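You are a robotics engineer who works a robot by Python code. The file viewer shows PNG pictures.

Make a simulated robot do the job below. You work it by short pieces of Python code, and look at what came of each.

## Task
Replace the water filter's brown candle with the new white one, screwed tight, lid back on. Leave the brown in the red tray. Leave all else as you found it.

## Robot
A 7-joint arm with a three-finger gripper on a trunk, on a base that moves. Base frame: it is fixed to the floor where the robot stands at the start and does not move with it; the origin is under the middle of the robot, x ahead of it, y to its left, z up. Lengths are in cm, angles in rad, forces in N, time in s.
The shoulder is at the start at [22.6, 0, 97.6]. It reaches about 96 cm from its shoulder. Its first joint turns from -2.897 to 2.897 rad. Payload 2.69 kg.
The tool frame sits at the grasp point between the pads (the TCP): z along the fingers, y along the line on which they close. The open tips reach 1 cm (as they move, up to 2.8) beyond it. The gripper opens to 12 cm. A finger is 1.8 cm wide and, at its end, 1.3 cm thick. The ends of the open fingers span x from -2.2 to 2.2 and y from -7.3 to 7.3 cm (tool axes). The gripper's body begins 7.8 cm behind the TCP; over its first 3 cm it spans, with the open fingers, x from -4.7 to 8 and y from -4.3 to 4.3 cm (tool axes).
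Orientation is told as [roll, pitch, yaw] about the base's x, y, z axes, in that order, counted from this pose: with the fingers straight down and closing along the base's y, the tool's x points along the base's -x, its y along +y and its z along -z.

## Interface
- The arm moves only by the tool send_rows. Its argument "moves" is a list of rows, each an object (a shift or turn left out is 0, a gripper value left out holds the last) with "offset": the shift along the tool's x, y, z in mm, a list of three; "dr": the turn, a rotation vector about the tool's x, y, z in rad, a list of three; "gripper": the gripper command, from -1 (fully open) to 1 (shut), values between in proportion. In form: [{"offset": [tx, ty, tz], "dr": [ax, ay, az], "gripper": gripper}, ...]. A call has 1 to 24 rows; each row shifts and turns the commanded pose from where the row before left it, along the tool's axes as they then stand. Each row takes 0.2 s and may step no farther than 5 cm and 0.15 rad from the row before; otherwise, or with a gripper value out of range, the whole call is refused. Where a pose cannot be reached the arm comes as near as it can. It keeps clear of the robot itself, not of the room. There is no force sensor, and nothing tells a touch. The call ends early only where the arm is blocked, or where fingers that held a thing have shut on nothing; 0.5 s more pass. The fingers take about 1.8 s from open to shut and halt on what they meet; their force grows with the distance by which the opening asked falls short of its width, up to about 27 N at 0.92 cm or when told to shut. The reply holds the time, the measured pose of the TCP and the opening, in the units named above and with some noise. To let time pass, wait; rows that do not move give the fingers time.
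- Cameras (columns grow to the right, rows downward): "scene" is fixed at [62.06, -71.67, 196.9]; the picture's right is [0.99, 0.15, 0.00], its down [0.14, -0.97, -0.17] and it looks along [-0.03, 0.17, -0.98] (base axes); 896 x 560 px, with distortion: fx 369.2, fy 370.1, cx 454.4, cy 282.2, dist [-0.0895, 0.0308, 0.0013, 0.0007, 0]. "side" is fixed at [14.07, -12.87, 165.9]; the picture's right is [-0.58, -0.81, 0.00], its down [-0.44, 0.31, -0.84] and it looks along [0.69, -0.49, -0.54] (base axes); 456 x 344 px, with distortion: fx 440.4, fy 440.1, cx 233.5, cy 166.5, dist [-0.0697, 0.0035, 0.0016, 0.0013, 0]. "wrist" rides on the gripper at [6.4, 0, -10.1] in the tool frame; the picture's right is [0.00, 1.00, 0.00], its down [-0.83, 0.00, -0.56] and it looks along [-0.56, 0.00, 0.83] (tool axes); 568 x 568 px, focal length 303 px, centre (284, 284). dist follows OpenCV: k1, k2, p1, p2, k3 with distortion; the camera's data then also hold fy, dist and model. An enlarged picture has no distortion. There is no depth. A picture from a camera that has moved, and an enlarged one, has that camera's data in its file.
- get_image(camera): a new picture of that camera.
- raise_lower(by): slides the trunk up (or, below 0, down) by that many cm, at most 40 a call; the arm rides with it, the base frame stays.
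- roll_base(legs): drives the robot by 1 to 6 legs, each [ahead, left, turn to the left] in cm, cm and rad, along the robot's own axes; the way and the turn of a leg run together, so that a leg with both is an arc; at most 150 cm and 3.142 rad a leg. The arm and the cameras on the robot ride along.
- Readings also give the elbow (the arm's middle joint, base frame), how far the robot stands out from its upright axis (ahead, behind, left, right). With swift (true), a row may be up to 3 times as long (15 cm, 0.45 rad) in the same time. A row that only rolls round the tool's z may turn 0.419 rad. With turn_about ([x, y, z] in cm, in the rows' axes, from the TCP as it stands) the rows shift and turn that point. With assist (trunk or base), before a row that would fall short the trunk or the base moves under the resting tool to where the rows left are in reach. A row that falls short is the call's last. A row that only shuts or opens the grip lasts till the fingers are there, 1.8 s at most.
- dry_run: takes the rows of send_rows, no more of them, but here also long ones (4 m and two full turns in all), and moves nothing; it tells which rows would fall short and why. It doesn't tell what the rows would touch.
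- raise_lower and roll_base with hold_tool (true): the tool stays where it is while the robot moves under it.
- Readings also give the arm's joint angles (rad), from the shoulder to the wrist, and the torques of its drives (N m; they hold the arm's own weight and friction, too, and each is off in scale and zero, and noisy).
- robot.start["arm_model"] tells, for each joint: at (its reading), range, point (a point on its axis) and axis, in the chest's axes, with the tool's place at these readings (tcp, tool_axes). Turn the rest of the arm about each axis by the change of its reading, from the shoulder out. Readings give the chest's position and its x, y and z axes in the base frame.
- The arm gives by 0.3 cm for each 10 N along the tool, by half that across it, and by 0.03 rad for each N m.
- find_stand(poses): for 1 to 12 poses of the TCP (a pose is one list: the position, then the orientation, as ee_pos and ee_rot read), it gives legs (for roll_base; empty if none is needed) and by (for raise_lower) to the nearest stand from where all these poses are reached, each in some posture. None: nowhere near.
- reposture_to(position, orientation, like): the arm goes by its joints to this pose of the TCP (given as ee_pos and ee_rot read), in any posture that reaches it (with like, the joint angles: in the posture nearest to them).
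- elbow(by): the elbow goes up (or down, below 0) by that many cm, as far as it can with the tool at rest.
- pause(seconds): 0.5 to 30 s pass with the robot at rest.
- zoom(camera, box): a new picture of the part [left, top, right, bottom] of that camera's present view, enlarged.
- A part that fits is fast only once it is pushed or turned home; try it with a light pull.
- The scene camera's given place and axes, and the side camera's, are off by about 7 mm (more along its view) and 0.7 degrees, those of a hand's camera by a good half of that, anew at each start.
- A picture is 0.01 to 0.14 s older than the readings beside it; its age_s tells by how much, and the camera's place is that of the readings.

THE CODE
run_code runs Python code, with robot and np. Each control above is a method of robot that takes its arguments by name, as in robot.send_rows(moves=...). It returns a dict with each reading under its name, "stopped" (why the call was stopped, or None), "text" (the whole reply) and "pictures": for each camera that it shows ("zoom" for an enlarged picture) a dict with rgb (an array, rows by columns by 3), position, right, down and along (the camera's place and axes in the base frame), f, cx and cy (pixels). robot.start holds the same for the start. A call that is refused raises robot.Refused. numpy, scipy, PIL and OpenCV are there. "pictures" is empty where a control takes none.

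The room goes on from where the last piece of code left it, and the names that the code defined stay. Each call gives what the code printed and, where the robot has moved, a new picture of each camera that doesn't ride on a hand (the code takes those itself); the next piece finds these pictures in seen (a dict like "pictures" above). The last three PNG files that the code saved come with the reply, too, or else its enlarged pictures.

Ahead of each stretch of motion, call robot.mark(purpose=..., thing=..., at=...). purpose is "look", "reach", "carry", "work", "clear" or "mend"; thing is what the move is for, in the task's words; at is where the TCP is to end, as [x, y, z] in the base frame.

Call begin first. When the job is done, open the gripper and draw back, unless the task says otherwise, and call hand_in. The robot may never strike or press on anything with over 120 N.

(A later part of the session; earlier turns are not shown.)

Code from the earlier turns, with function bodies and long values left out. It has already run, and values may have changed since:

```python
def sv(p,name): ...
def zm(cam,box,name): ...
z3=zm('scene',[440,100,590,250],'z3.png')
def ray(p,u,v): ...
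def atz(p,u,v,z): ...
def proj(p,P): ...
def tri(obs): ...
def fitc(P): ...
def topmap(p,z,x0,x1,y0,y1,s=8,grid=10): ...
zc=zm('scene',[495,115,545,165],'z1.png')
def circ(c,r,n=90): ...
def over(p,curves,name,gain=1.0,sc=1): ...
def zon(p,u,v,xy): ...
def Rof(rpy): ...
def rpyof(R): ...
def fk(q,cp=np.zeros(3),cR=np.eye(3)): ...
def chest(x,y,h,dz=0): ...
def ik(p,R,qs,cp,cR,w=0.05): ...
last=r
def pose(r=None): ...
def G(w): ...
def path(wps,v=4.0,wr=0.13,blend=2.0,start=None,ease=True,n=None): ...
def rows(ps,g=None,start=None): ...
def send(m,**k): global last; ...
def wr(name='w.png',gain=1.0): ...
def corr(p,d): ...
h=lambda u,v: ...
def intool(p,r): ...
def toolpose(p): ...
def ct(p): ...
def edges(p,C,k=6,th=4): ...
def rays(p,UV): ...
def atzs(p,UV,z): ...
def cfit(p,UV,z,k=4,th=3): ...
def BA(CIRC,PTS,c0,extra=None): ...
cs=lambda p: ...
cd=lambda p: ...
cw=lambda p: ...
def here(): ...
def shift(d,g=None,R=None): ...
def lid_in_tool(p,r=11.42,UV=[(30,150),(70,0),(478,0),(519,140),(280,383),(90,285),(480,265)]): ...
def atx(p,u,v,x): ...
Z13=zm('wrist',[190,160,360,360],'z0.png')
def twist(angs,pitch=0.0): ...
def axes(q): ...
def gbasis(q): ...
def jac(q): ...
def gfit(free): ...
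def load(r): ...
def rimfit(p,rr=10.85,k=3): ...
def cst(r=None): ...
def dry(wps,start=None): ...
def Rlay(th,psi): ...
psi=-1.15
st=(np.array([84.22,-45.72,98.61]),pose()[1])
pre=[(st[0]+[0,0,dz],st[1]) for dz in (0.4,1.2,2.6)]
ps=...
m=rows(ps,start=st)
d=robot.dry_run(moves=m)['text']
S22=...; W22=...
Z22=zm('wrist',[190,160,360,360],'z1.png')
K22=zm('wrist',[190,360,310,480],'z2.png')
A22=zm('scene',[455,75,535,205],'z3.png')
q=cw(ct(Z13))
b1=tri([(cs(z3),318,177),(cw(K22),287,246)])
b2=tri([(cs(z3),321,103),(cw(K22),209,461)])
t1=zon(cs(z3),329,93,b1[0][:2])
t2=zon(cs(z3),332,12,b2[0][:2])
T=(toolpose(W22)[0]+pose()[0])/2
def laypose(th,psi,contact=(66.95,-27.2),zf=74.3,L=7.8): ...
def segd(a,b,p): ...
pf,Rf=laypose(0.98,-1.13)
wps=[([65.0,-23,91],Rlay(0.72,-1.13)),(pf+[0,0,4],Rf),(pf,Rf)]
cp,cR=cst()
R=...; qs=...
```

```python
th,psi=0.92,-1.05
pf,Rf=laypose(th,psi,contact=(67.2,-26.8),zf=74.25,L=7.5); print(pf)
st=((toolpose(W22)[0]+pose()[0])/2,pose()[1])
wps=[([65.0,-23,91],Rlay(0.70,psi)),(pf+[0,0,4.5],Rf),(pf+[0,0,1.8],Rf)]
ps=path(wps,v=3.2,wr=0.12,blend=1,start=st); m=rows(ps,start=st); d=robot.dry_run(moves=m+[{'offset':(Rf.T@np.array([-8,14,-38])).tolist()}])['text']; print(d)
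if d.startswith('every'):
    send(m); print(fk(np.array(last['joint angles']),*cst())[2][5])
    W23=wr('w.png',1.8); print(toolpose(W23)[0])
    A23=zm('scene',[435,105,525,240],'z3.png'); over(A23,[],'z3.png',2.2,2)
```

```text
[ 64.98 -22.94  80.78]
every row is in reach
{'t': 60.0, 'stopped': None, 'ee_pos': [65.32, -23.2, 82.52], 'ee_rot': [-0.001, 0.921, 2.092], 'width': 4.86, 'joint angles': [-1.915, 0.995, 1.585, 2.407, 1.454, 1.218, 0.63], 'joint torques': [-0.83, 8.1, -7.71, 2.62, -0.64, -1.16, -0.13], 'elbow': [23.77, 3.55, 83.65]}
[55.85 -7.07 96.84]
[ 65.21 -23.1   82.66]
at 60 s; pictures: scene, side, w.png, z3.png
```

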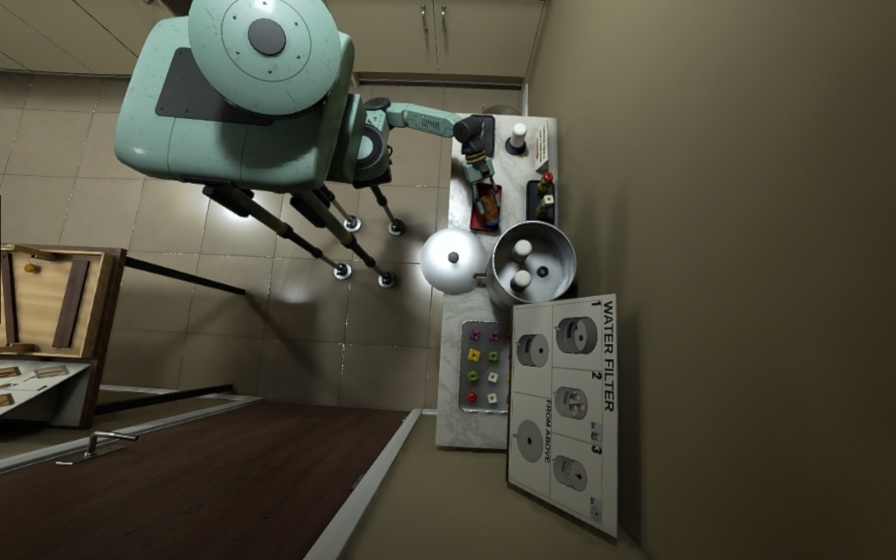

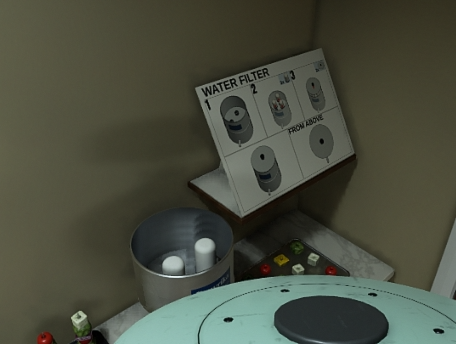

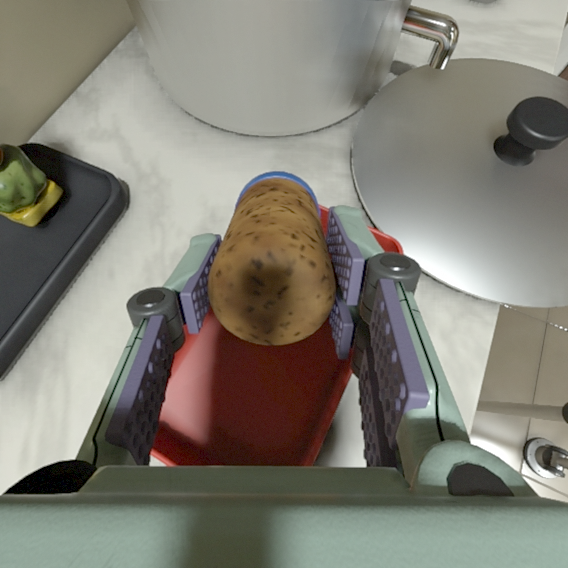

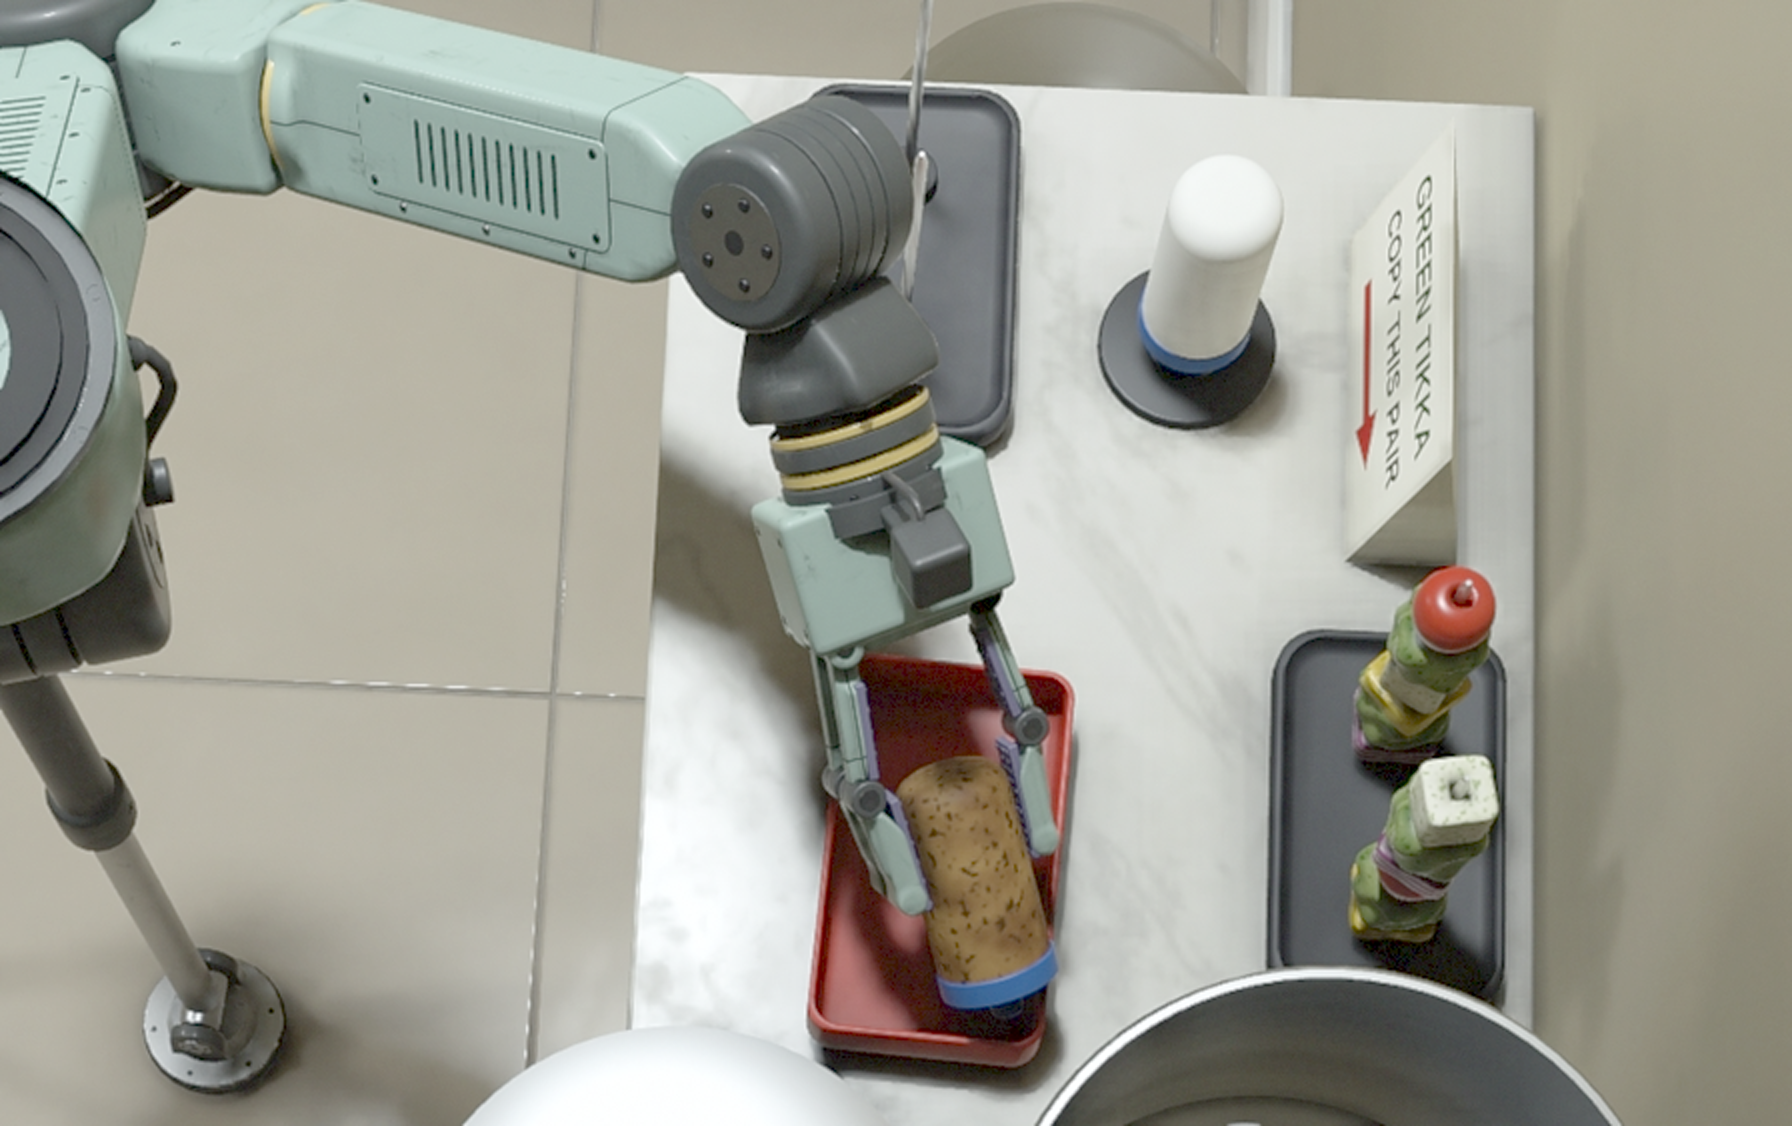

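```python
B23=zm('scene',[466,196,510,238],'z3.png'); over(B23,[],'z3.png',2.6,2)
q=cs(A23)
print('collar',atz(q,*h(1058,975),78.1),atz(q,*h(943,1003),78.1),'stem',atz(q,*h(1010,1018),77.6),'wall inner',atz(q,*h(1047,880),76.3),atz(q,*h(1036,1015),76.3),atz(q,*h(1000,1040),76.3),'left',atz(q,*h(830,850),76.3),atz(q,*h(817,1000),76.3))
```

```text
collar [ 70.75 -27.68  78.1 ] [ 66.19 -29.58  78.1 ] stem [ 69.04 -29.64  77.6 ] wall inner [ 69.89 -22.9   76.3 ] [ 70.18 -28.89  76.3 ] [ 68.83 -30.2   76.3 ] left [ 60.62 -22.9   76.3 ] [ 61.   -29.58  76.3 ]
at 60 s; pictures: z3.png
```

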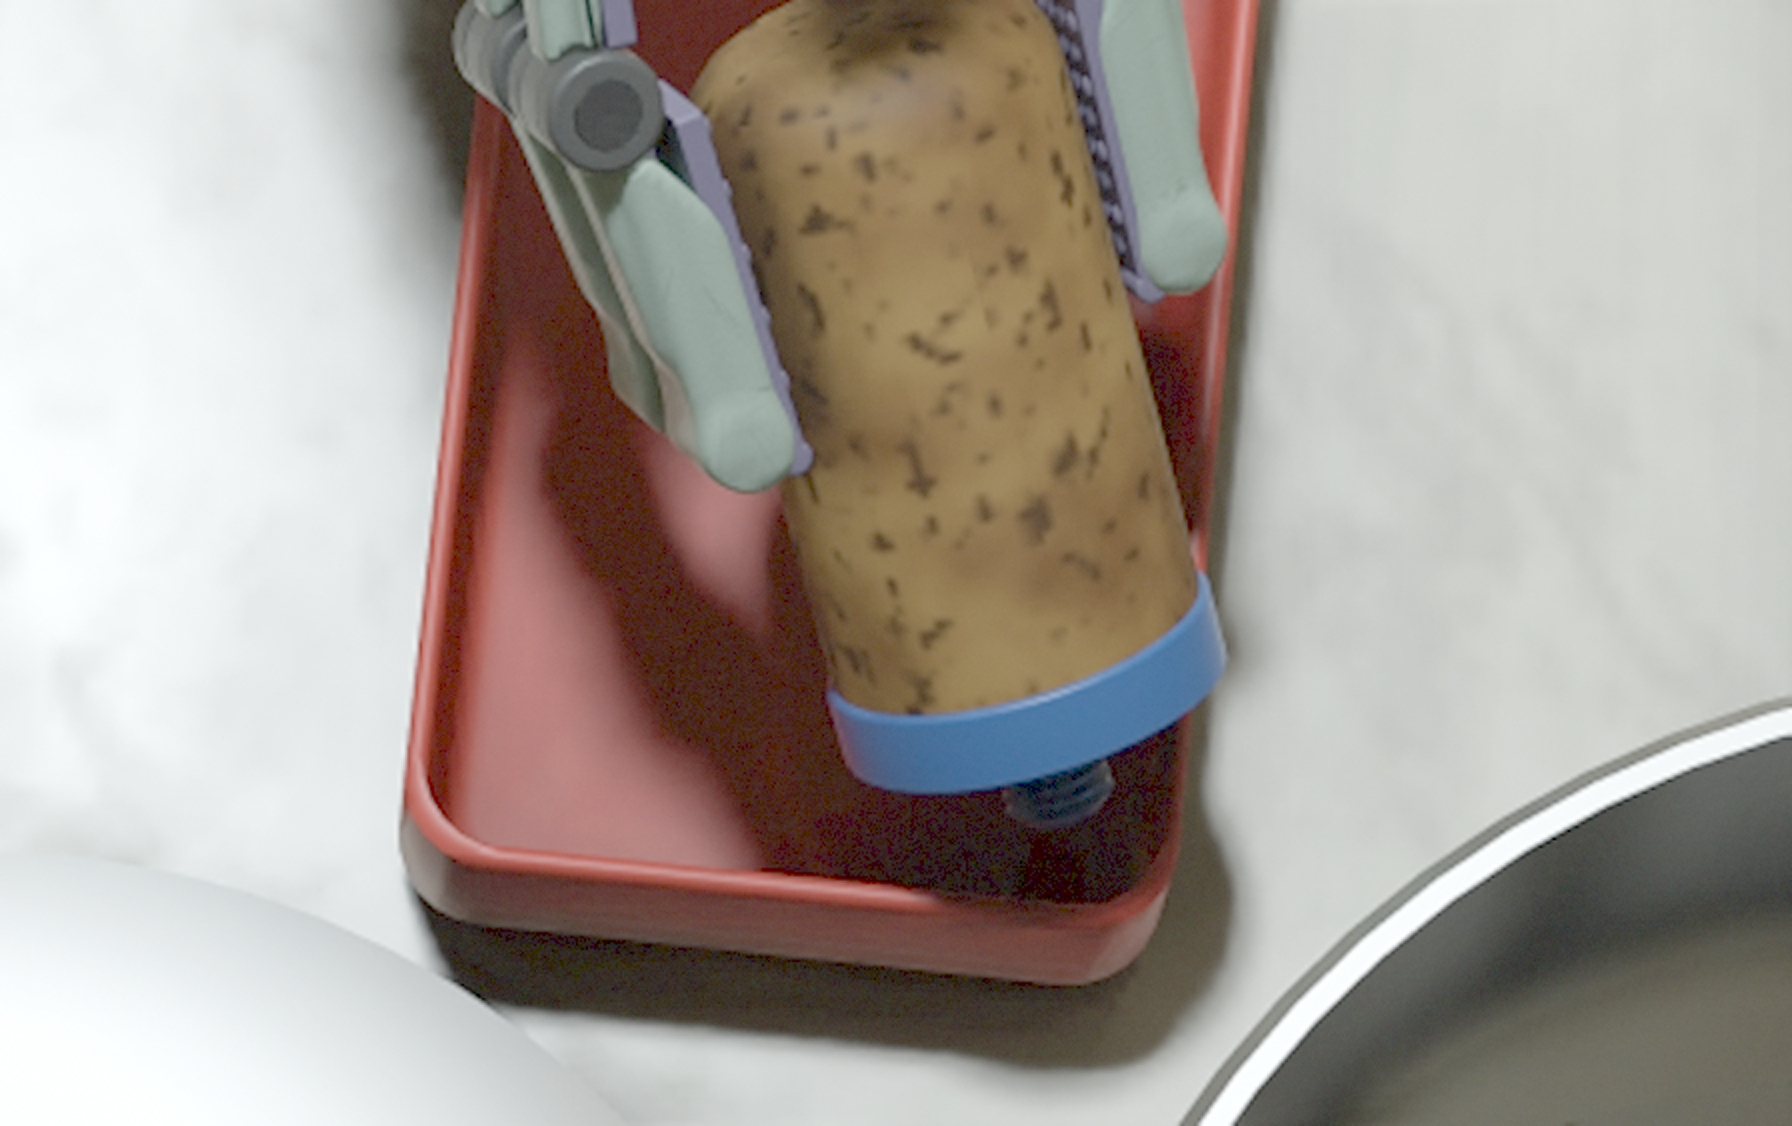

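```python
m=[shift([-0.6,0.1,-0.4]),shift([-0.4,0.05,-0.8]),shift([0,0,-0.55]),shift([-0.15,0.25,-0.35],G(4.5)),shift([-0.2,0.35,-0.45]),{'gripper':G(5.1)},{'gripper':G(6.2)}]
d=robot.dry_run(moves=m)['text']; print(d)
if d.startswith('every'):
    send(m)
    W24=wr('w.png',1.8); print(toolpose(W24)[0])
    A24=zm('scene',[435,105,525,240],'z3.png'); over(A24,[],'z3.png',2.2,2)
```

```text
every row is in reach
{'t': 61.6, 'stopped': None, 'ee_pos': [63.74, -22.26, 79.83], 'ee_rot': [0.0, 0.917, 2.094], 'width': 6.26, 'joint angles': [-2.018, 0.977, 1.679, 2.409, 1.471, 1.22, 0.716], 'joint torques': [-0.53, 7.93, -6.86, 2.95, -0.45, -0.67, -0.15], 'elbow': [21.05, 2.01, 82.93]}
[ 63.69 -22.25  80.05]
at 62 s; pictures: scene, side, w.png, z3.png
```

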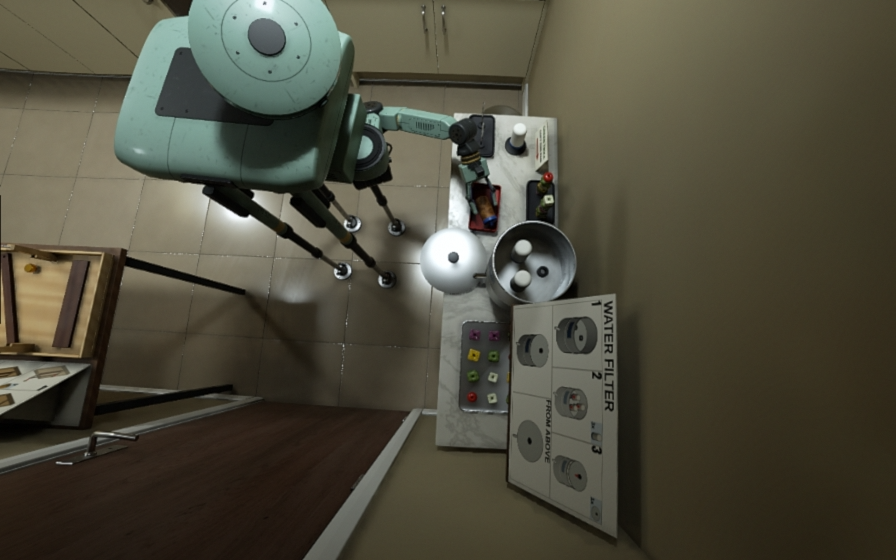

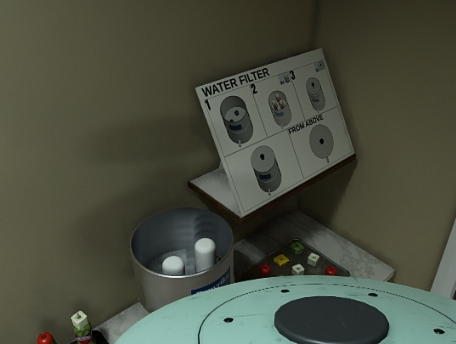

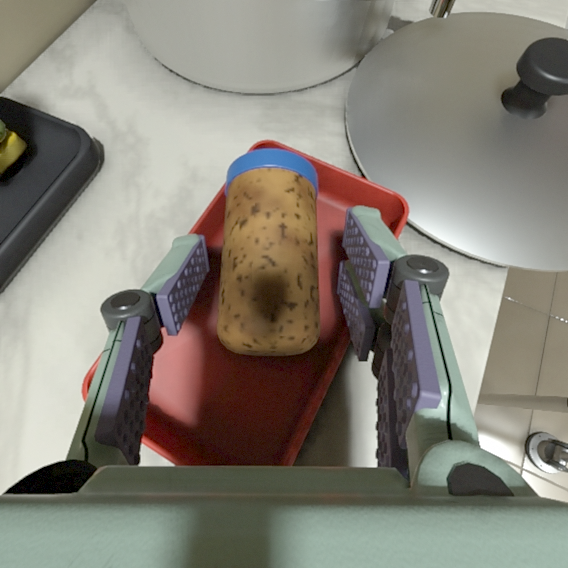

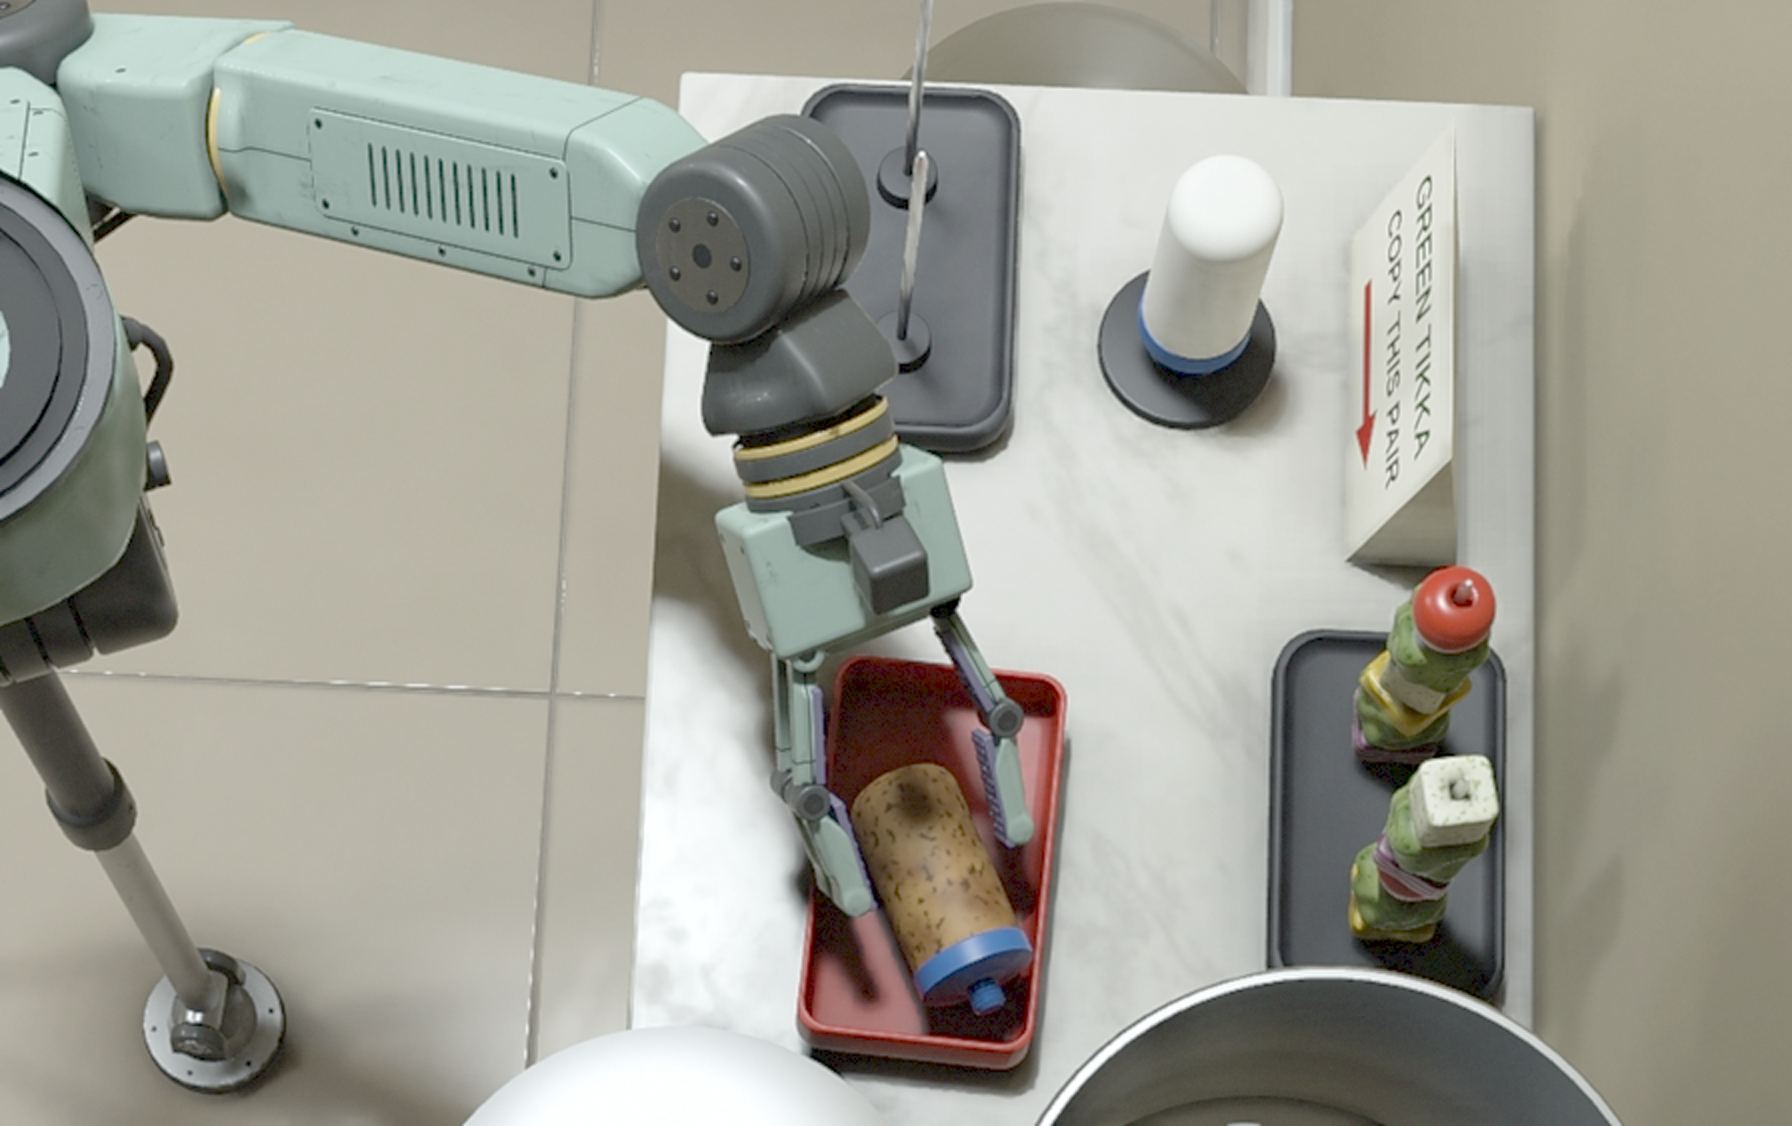

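```python
cst_=fitc(atzs(cs(zc),[(281,340),(300,280),(345,247),(494,284),(515,345),(480,420),(400,448),(320,420)],74.5)); print(cst_,zon(cs(zc),448,165,cst_[0]),zon(cs(zc),407,309,cst_[0]))
B24=zm('scene',[470,198,506,236],'z3.png'); over(B24,[],'z3.png',2.6,1)
WC=np.array([cst_[0][0]-0.15,cst_[0][1]])
st=((toolpose(W24)[0]+pose()[0])/2,pose()[1])
wps=[(st[0]+[0,0,5],st[1]),([65,-21.5,92],Rof([0,0.65,2.15])),([67.5,-16,99],Rof([0,0.3,2.4])),([72.3,0.5,98],Rof([0,0,2.95])),([*WC,90.5],Rof([0,0,3.14]))]
ps=path(wps,v=4.0,wr=0.135,blend=1.5,start=st)
def sim(ps,obs=(t1,t2)):
    qs=np.array(last['joint angles']); cp,cR=cst()
    for p,R in ps:
        qs,e=ik(p,R,qs,cp,cR); F=fk(qs,cp,cR)[2]
        print(p,qs,round(e,2),F[3],'clear',[round(float(min(segd(F[3],F[4],t),segd(F[4],F[5],t),segd(F[5],p,t))),1) for t in obs])
sim(ps+[(np.array([*WC,84.]),ps[-1][1])])
m=rows(ps,[None]*4+[G(7)]*(len(ps)-4),start=st); print(robot.dry_run(moves=m)['text'])
```

```text
(array([73.06,  3.72]), np.float64(3.92971791461013), np.float64(0.024781312567202556)) [73.01  3.72 84.54] [73.05  3.72 76.47]
[ 63.72 -22.26  82.  ] [-1.99  1.    1.61  2.42  1.43  1.23  0.68] 0.0 [21.53  2.65 83.94] clear [9.6, 16.0]
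[ 63.89 -22.15  85.61] [-1.91  1.07  1.49  2.44  1.37  1.25  0.58] 0.0 [23.19  4.6  86.37] clear [11.6, 17.3]
[ 64.44 -21.83  88.92] [-1.79  1.22  1.35  2.44  1.34  1.28  0.41] 0.0 [26.4   7.58 91.75] clear [15.1, 19.4]
[ 65.06 -21.23  91.97] [-1.7   1.37  1.24  2.41  1.28  1.32  0.28] 0.0 [29.41  9.26 97.31] clear [18.0, 21.5]
[ 65.78 -19.78  94.19] [-1.65  1.48  1.18  2.36  1.24  1.38  0.18] 0.0 [ 31.04   9.77 101.75] clear [18.9, 23.6]
[ 66.52 -18.16  96.25] [-1.61  1.59  1.14  2.29  1.21  1.44  0.1 ] 0.0 [ 32.47   9.7  105.84] clear [19.1, 25.8]
[ 67.27 -16.46  98.21] [-1.57  1.7   1.13  2.21  1.17  1.51  0.04] 0.0 [ 33.81   9.17 109.57] clear [18.7, 26.8]
[ 68.15 -13.75  98.85] [-1.56  1.75  1.15  2.13  1.17  1.56  0.01] 0.0 [ 34.19   8.76 111.48] clear [17.1, 24.8]
[ 69.12 -10.42  98.66] [-1.55  1.79  1.19  2.05  1.18  1.6  -0.02] 0.0 [ 34.35   8.5  112.48] clear [15.1, 22.3]
[70.09 -7.08 98.46] [-1.54  1.82  1.24  1.95  1.2   1.63 -0.05] 0.0 [ 34.87   8.19 113.39] clear [13.6, 20.0]
[71.07 -3.74 98.26] [-1.52  1.84  1.3   1.85  1.22  1.67 -0.07] 0.0 [ 35.75   7.84 114.19] clear [13.0, 18.1]
[72.   -0.51 97.86] [-1.48  1.87  1.35  1.74  1.24  1.71 -0.09] 0.0 [ 36.96   7.45 114.75] clear [13.1, 16.6]
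[72.5   1.57 95.47] [-1.48  1.85  1.41  1.71  1.28  1.69 -0.14] 0.0 [ 37.22   7.69 113.84] clear [12.8, 15.2]
[72.79  3.05 92.05] [-1.48  1.81  1.47  1.7   1.32  1.64 -0.2 ] 0.0 [ 37.13   8.15 112.27] clear [12.8, 14.1]
[72.91  3.72 90.5 ] [-1.48  1.79  1.49  1.7   1.35  1.62 -0.22] 0.0 [ 37.12   8.32 111.55] clear [13.1, 13.9]
[72.91  3.72 84.  ] [-1.48  1.71  1.59  1.73  1.44  1.53 -0.24] 0.0 [ 37.12   8.9  108.39] clear [13.1, 13.9]
every row is in reach
at 62 s; pictures: scene, side, z3.png
```

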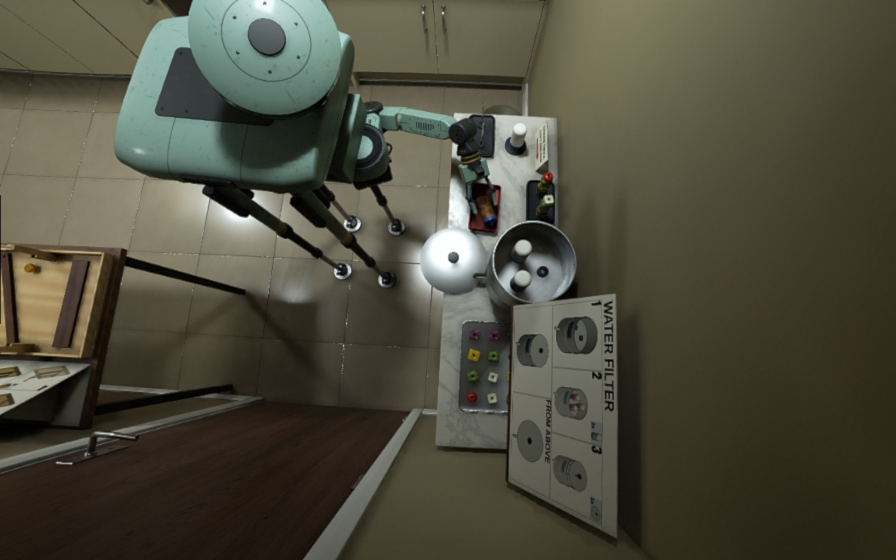

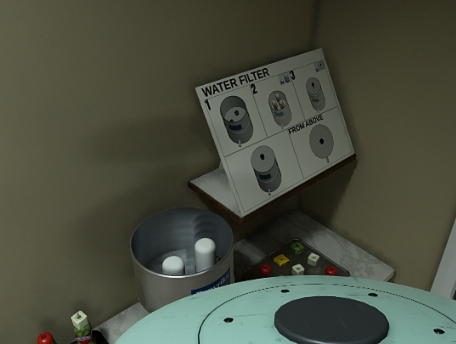

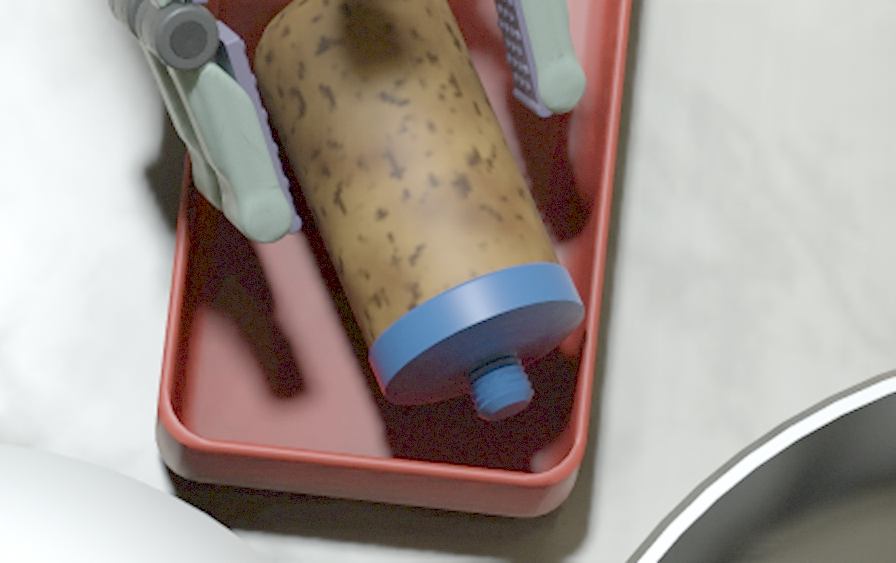

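```python
robot.mark(purpose='reach',thing='new white candle',at=[72.9,3.7,84.0])
send(m); r25=last
W25=wr(); print(toolpose(W25)[0],rpyof(toolpose(W25)[1]).round(4).tolist())
Z25=zm('wrist',[190,120,360,290],'z1.png')
over(cw(Z25),[circ([*WC,84.54],2.37),circ([*WC,74.5],3.93)],'z1.png',1.0,2)
S25=zm('scene',[450,160,520,240],'z2.png')
```

```text
{'t': 65.3, 'stopped': None, 'ee_pos': [72.84, 3.6, 90.69], 'ee_rot': [0.006, 0.002, 3.134], 'width': 6.95, 'joint angles': [-1.482, 1.772, 1.477, 1.7, 1.353, 1.634, -0.222], 'joint torques': [-0.51, 16.79, -9.71, -1.9, 0.25, 0.03, -0.13], 'elbow': [37.14, 8.64, 111.0]}
[72.92  3.72 90.63] [0.0068, 0.0021, 3.1381]
at 65 s; pictures: scene, side, w.png, z1.png, z2.png
```

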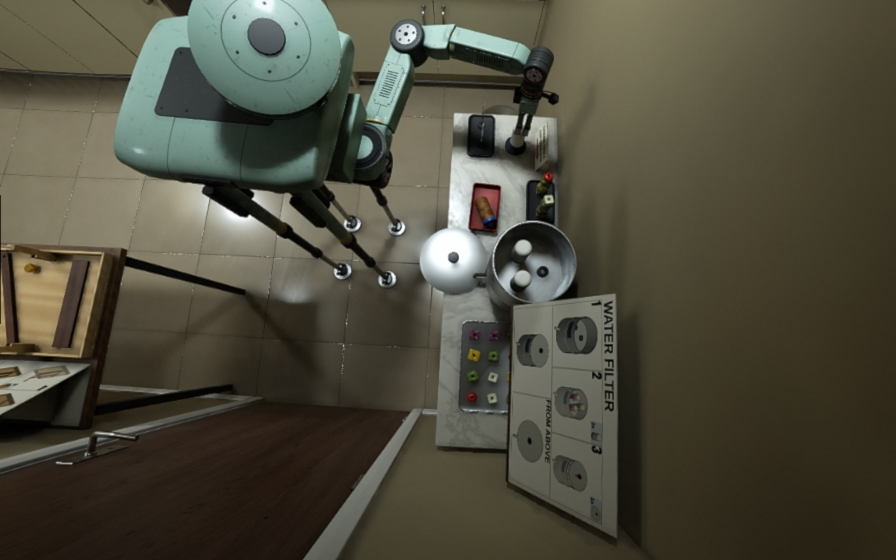

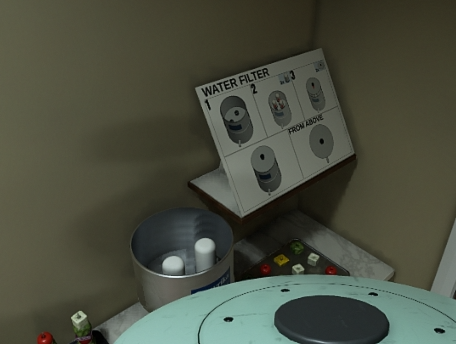

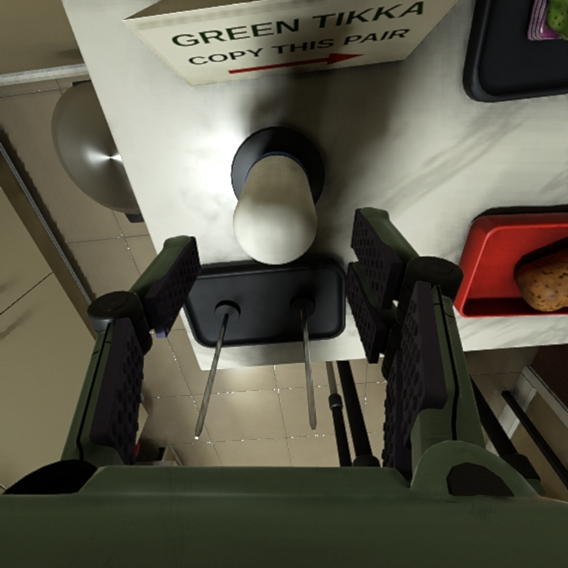

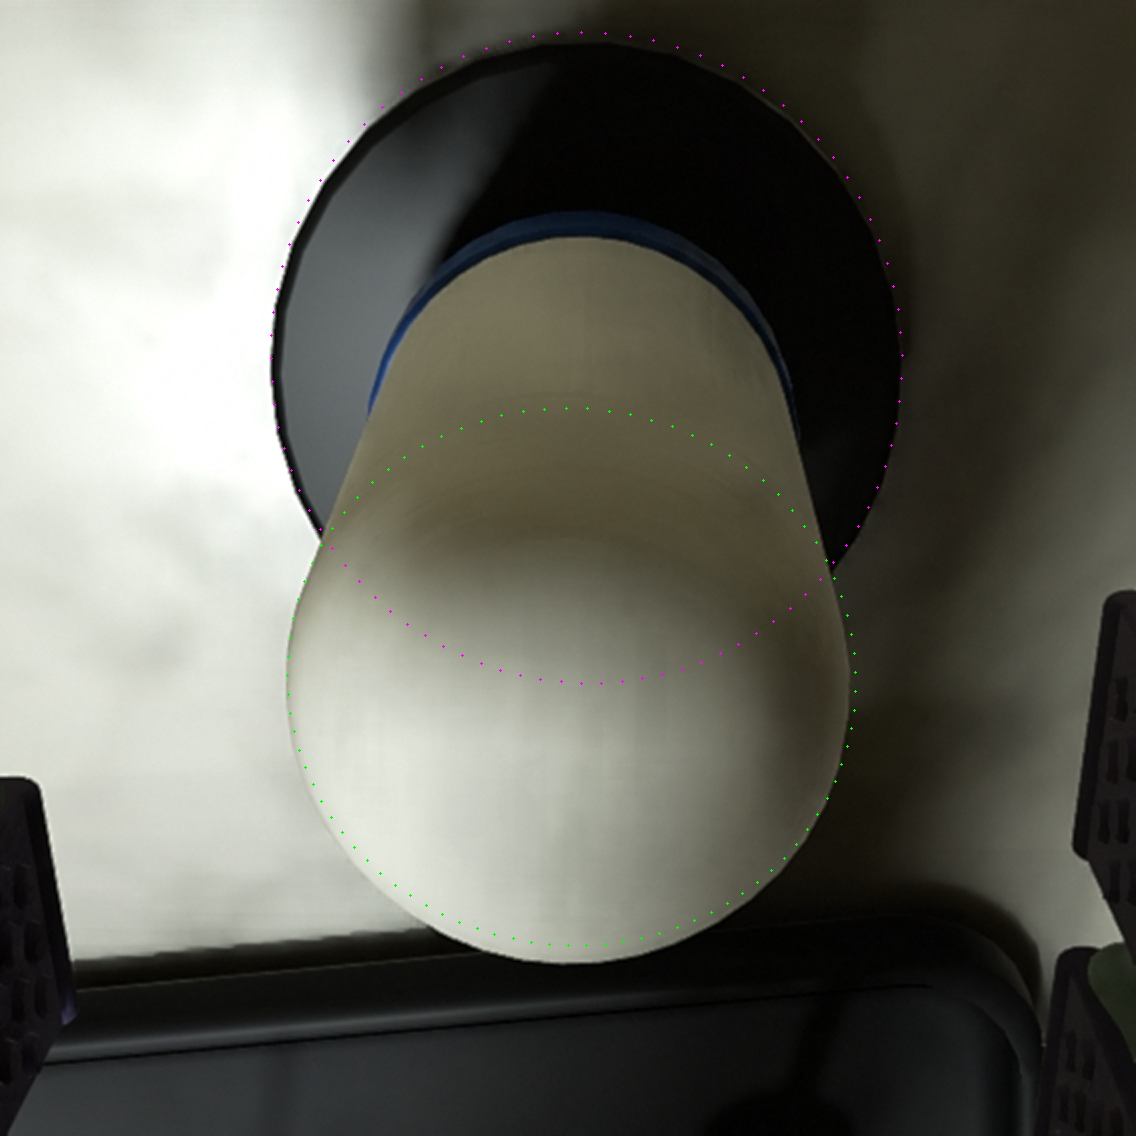

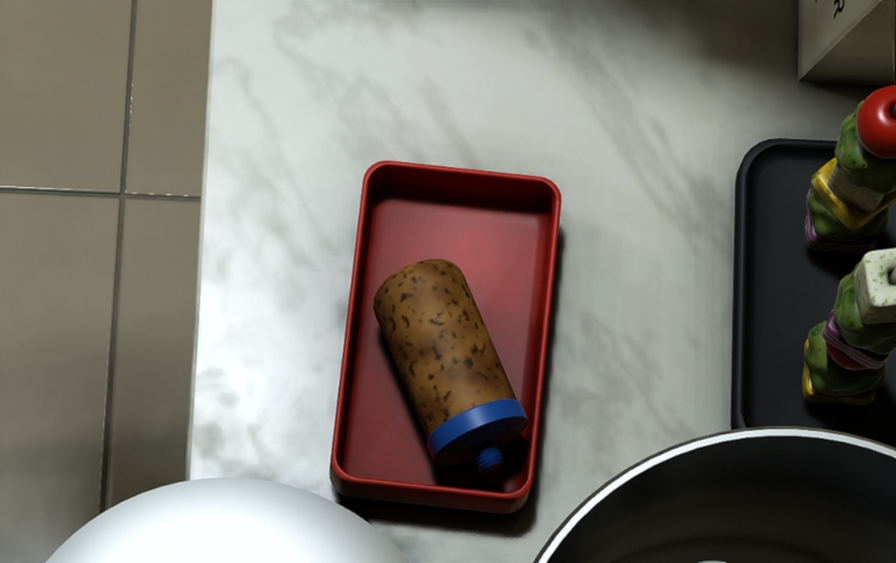

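```python
st=(np.array([72.92,3.72,90.63]),Rof([0.0064,0.002,3.136]))
Rw=Rof([0,0,3.14])
send(rows(path([([72.85,3.74,83.95],Rw)],v=2.3,start=st),G(6.0),start=st))
W26=wr('w0.png',1.5); print(toolpose(W26)[0],rpyof(toolpose(W26)[1]).round(4).tolist())
Z26=zm('wrist',[190,160,360,360],'z1.png')
ref=[circ([0,0,-0.6],2.37),circ([0,0,7.4],2.47)]
over(cw(ct(Z26)),ref,'z1.png',1.3,2); over(cw(ct(Z13)),ref,'z2.png',2.3,2)
```

```text
{'t': 66.5, 'stopped': None, 'ee_pos': [72.84, 3.72, 83.78], 'ee_rot': [-0.006, -0.001, -3.141], 'width': 6.04, 'joint angles': [-1.484, 1.695, 1.58, 1.74, 1.454, 1.543, -0.253], 'joint torques': [-1.04, 15.84, -9.87, -1.62, 0.23, -0.05, 0.05], 'elbow': [37.29, 8.98, 108.04]}
[72.92  3.81 83.76] [-0.0062, 0.0003, -3.1356]
at 67 s; pictures: scene, side, w0.png, z1.png, z2.png
```

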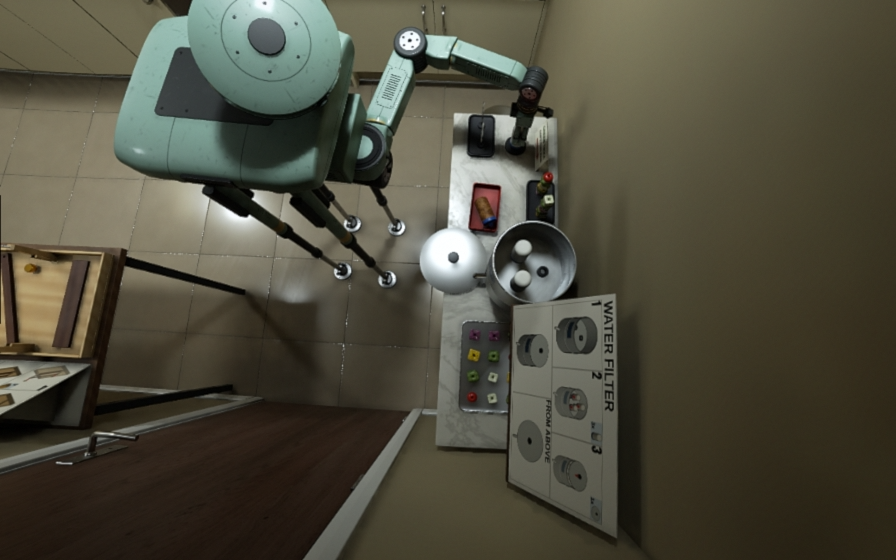

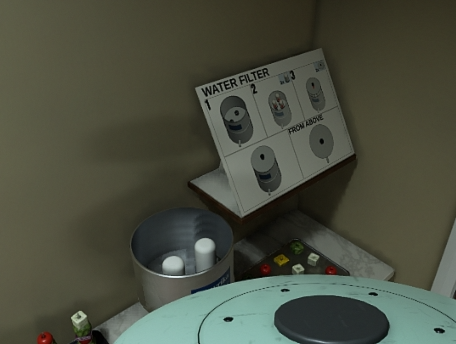

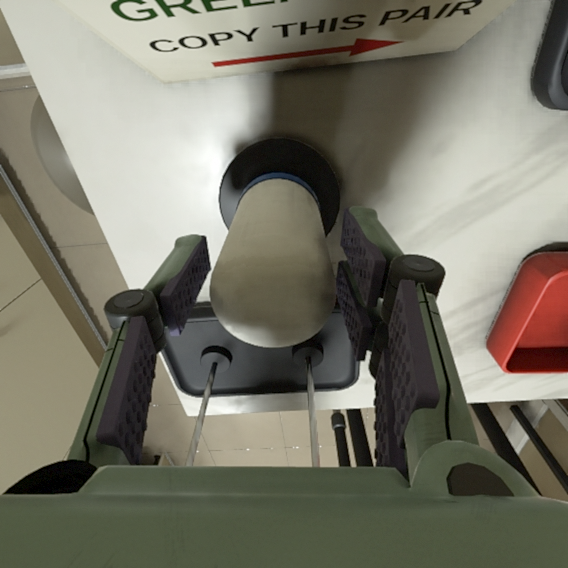

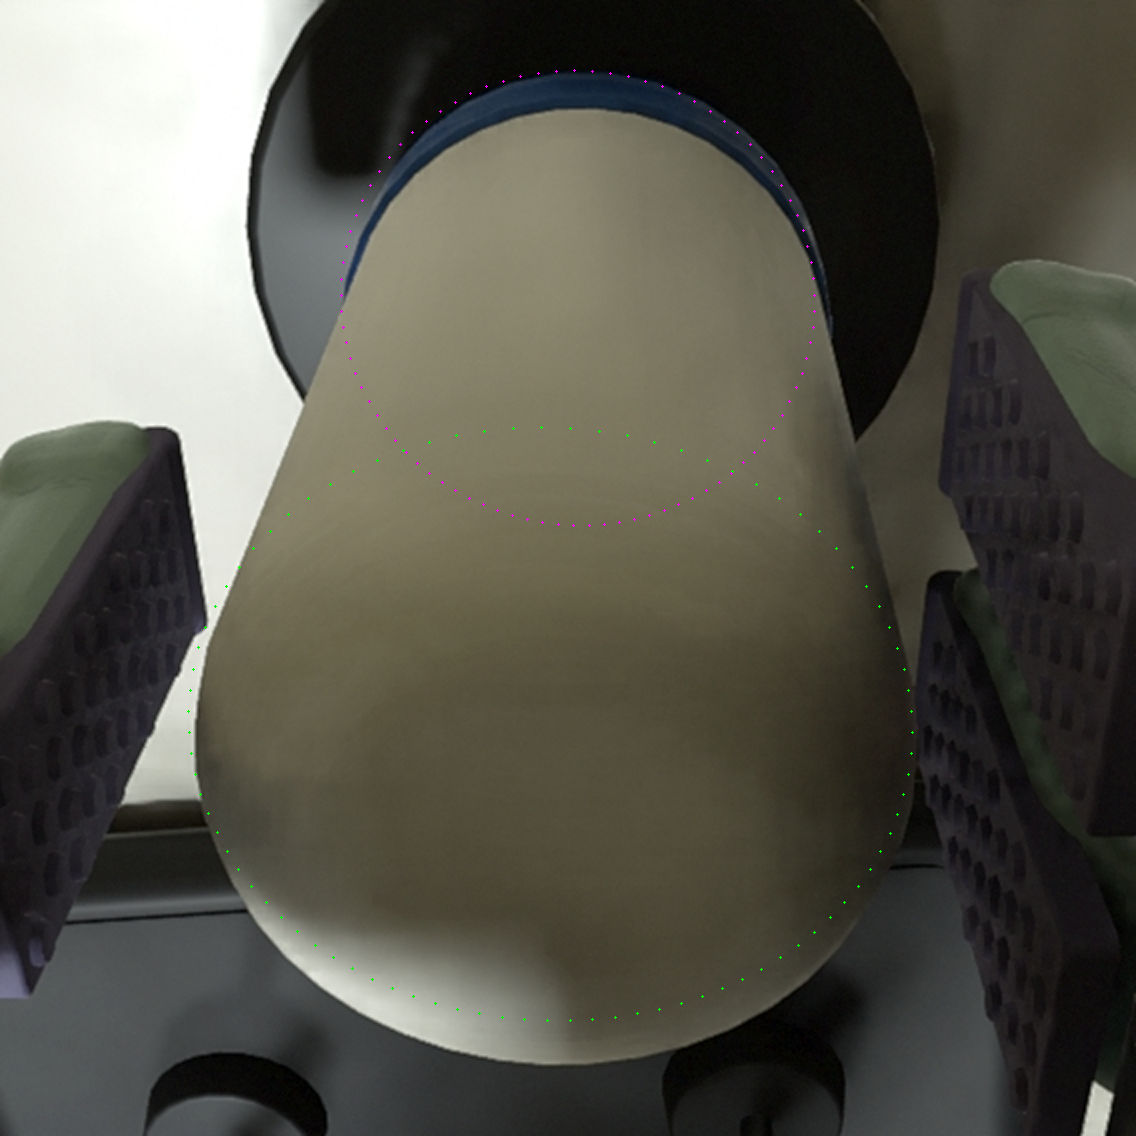

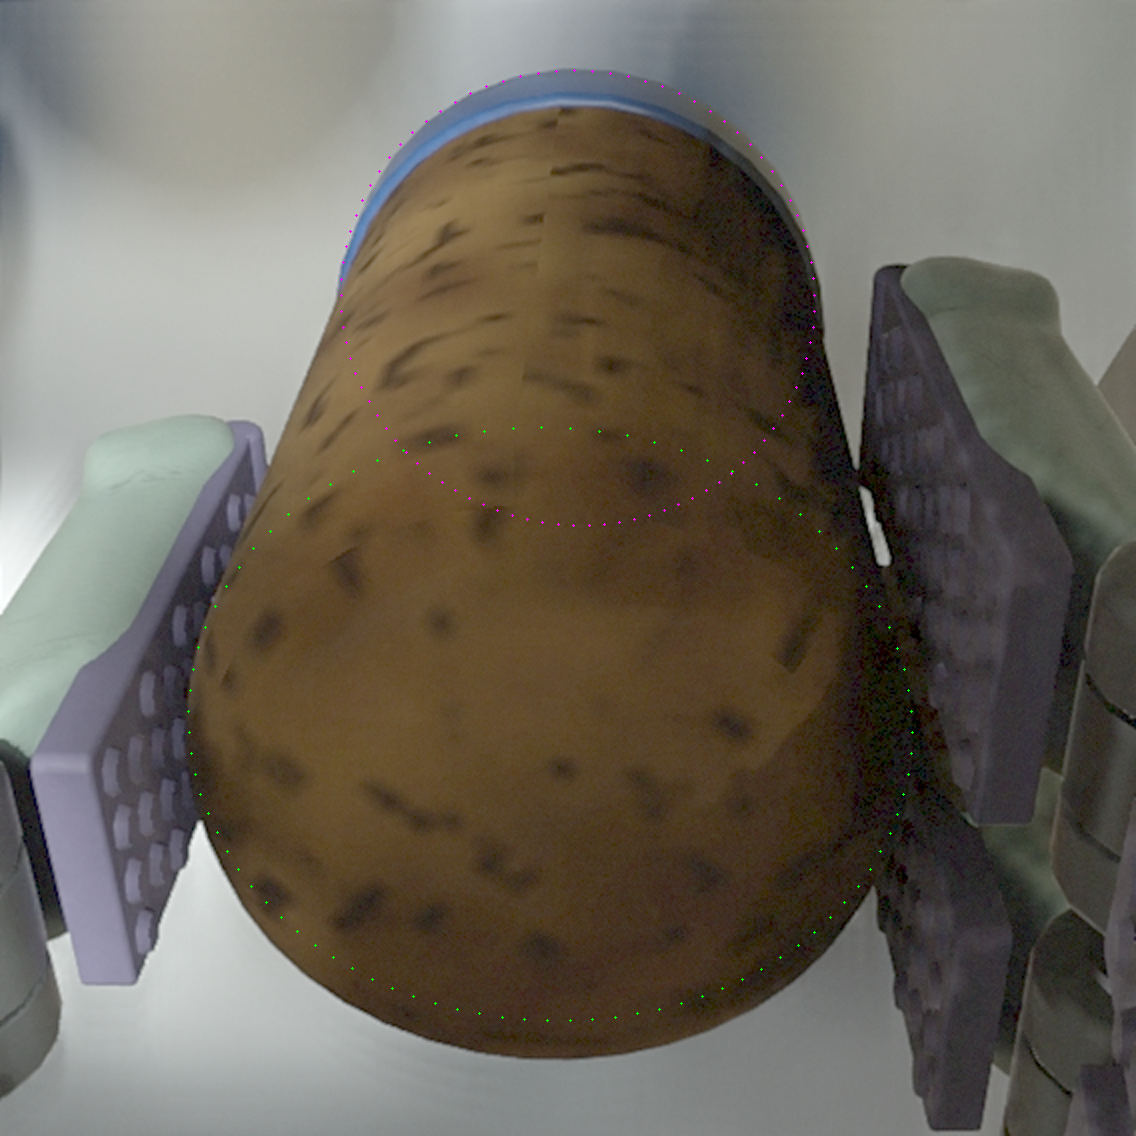

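```python
R=pose()[1]
m=[{'dr':(R.T@np.array([0.004,0,0])).tolist(),'offset':[0,0.4,0],'gripper':G(5.2)},{'gripper':1}]
send(m)
robot.mark(purpose='carry',thing='new white candle',at=[84.22,-45.62,98.3])
send([{'offset':[0,0,-5]},{'offset':[0,0,-10]},{'offset':[0,0,-12]}]); print(load(last))
W27=wr('w0.png',1.5); print(toolpose(W27)[0],rpyof(toolpose(W27)[1]).round(4).tolist())
Z27=zm('wrist',[190,160,360,360],'z1.png'); over(cw(ct(Z27)),ref,'z1.png',1.3,2)
S27=zm('scene',[485,100,555,170],'z2.png'); over(S27,[],'z2.png',1.8)
```

```text
{'t': 67.7, 'stopped': None, 'ee_pos': [72.95, 3.57, 83.78], 'ee_rot': [-0.006, 0.001, -3.141], 'width': 4.81, 'joint angles': [-1.482, 1.695, 1.58, 1.742, 1.454, 1.543, -0.253], 'joint torques': [-1.28, 16.19, -9.94, -1.58, 0.17, -0.02, -0.02], 'elbow': [37.29, 8.98, 108.04]}
{'t': 68.7, 'stopped': None, 'ee_pos': [72.95, 3.62, 86.51], 'ee_rot': [-0.006, -0.001, -3.141], 'width': 4.81, 'joint angles': [-1.484, 1.73, 1.541, 1.731, 1.414, 1.576, -0.248], 'joint torques': [-0.73, 16.66, -10.75, -1.89, 0.1, 0.02, -0.02], 'elbow': [37.28, 8.94, 109.37]}
[ 2.42  0.7   1.82 -0.26  0.57 -0.04]
[72.99  3.71 86.5 ] [-0.0068, -0.0007, -3.1361]
at 69 s; pictures: scene, side, w0.png, z1.png, z2.png
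```

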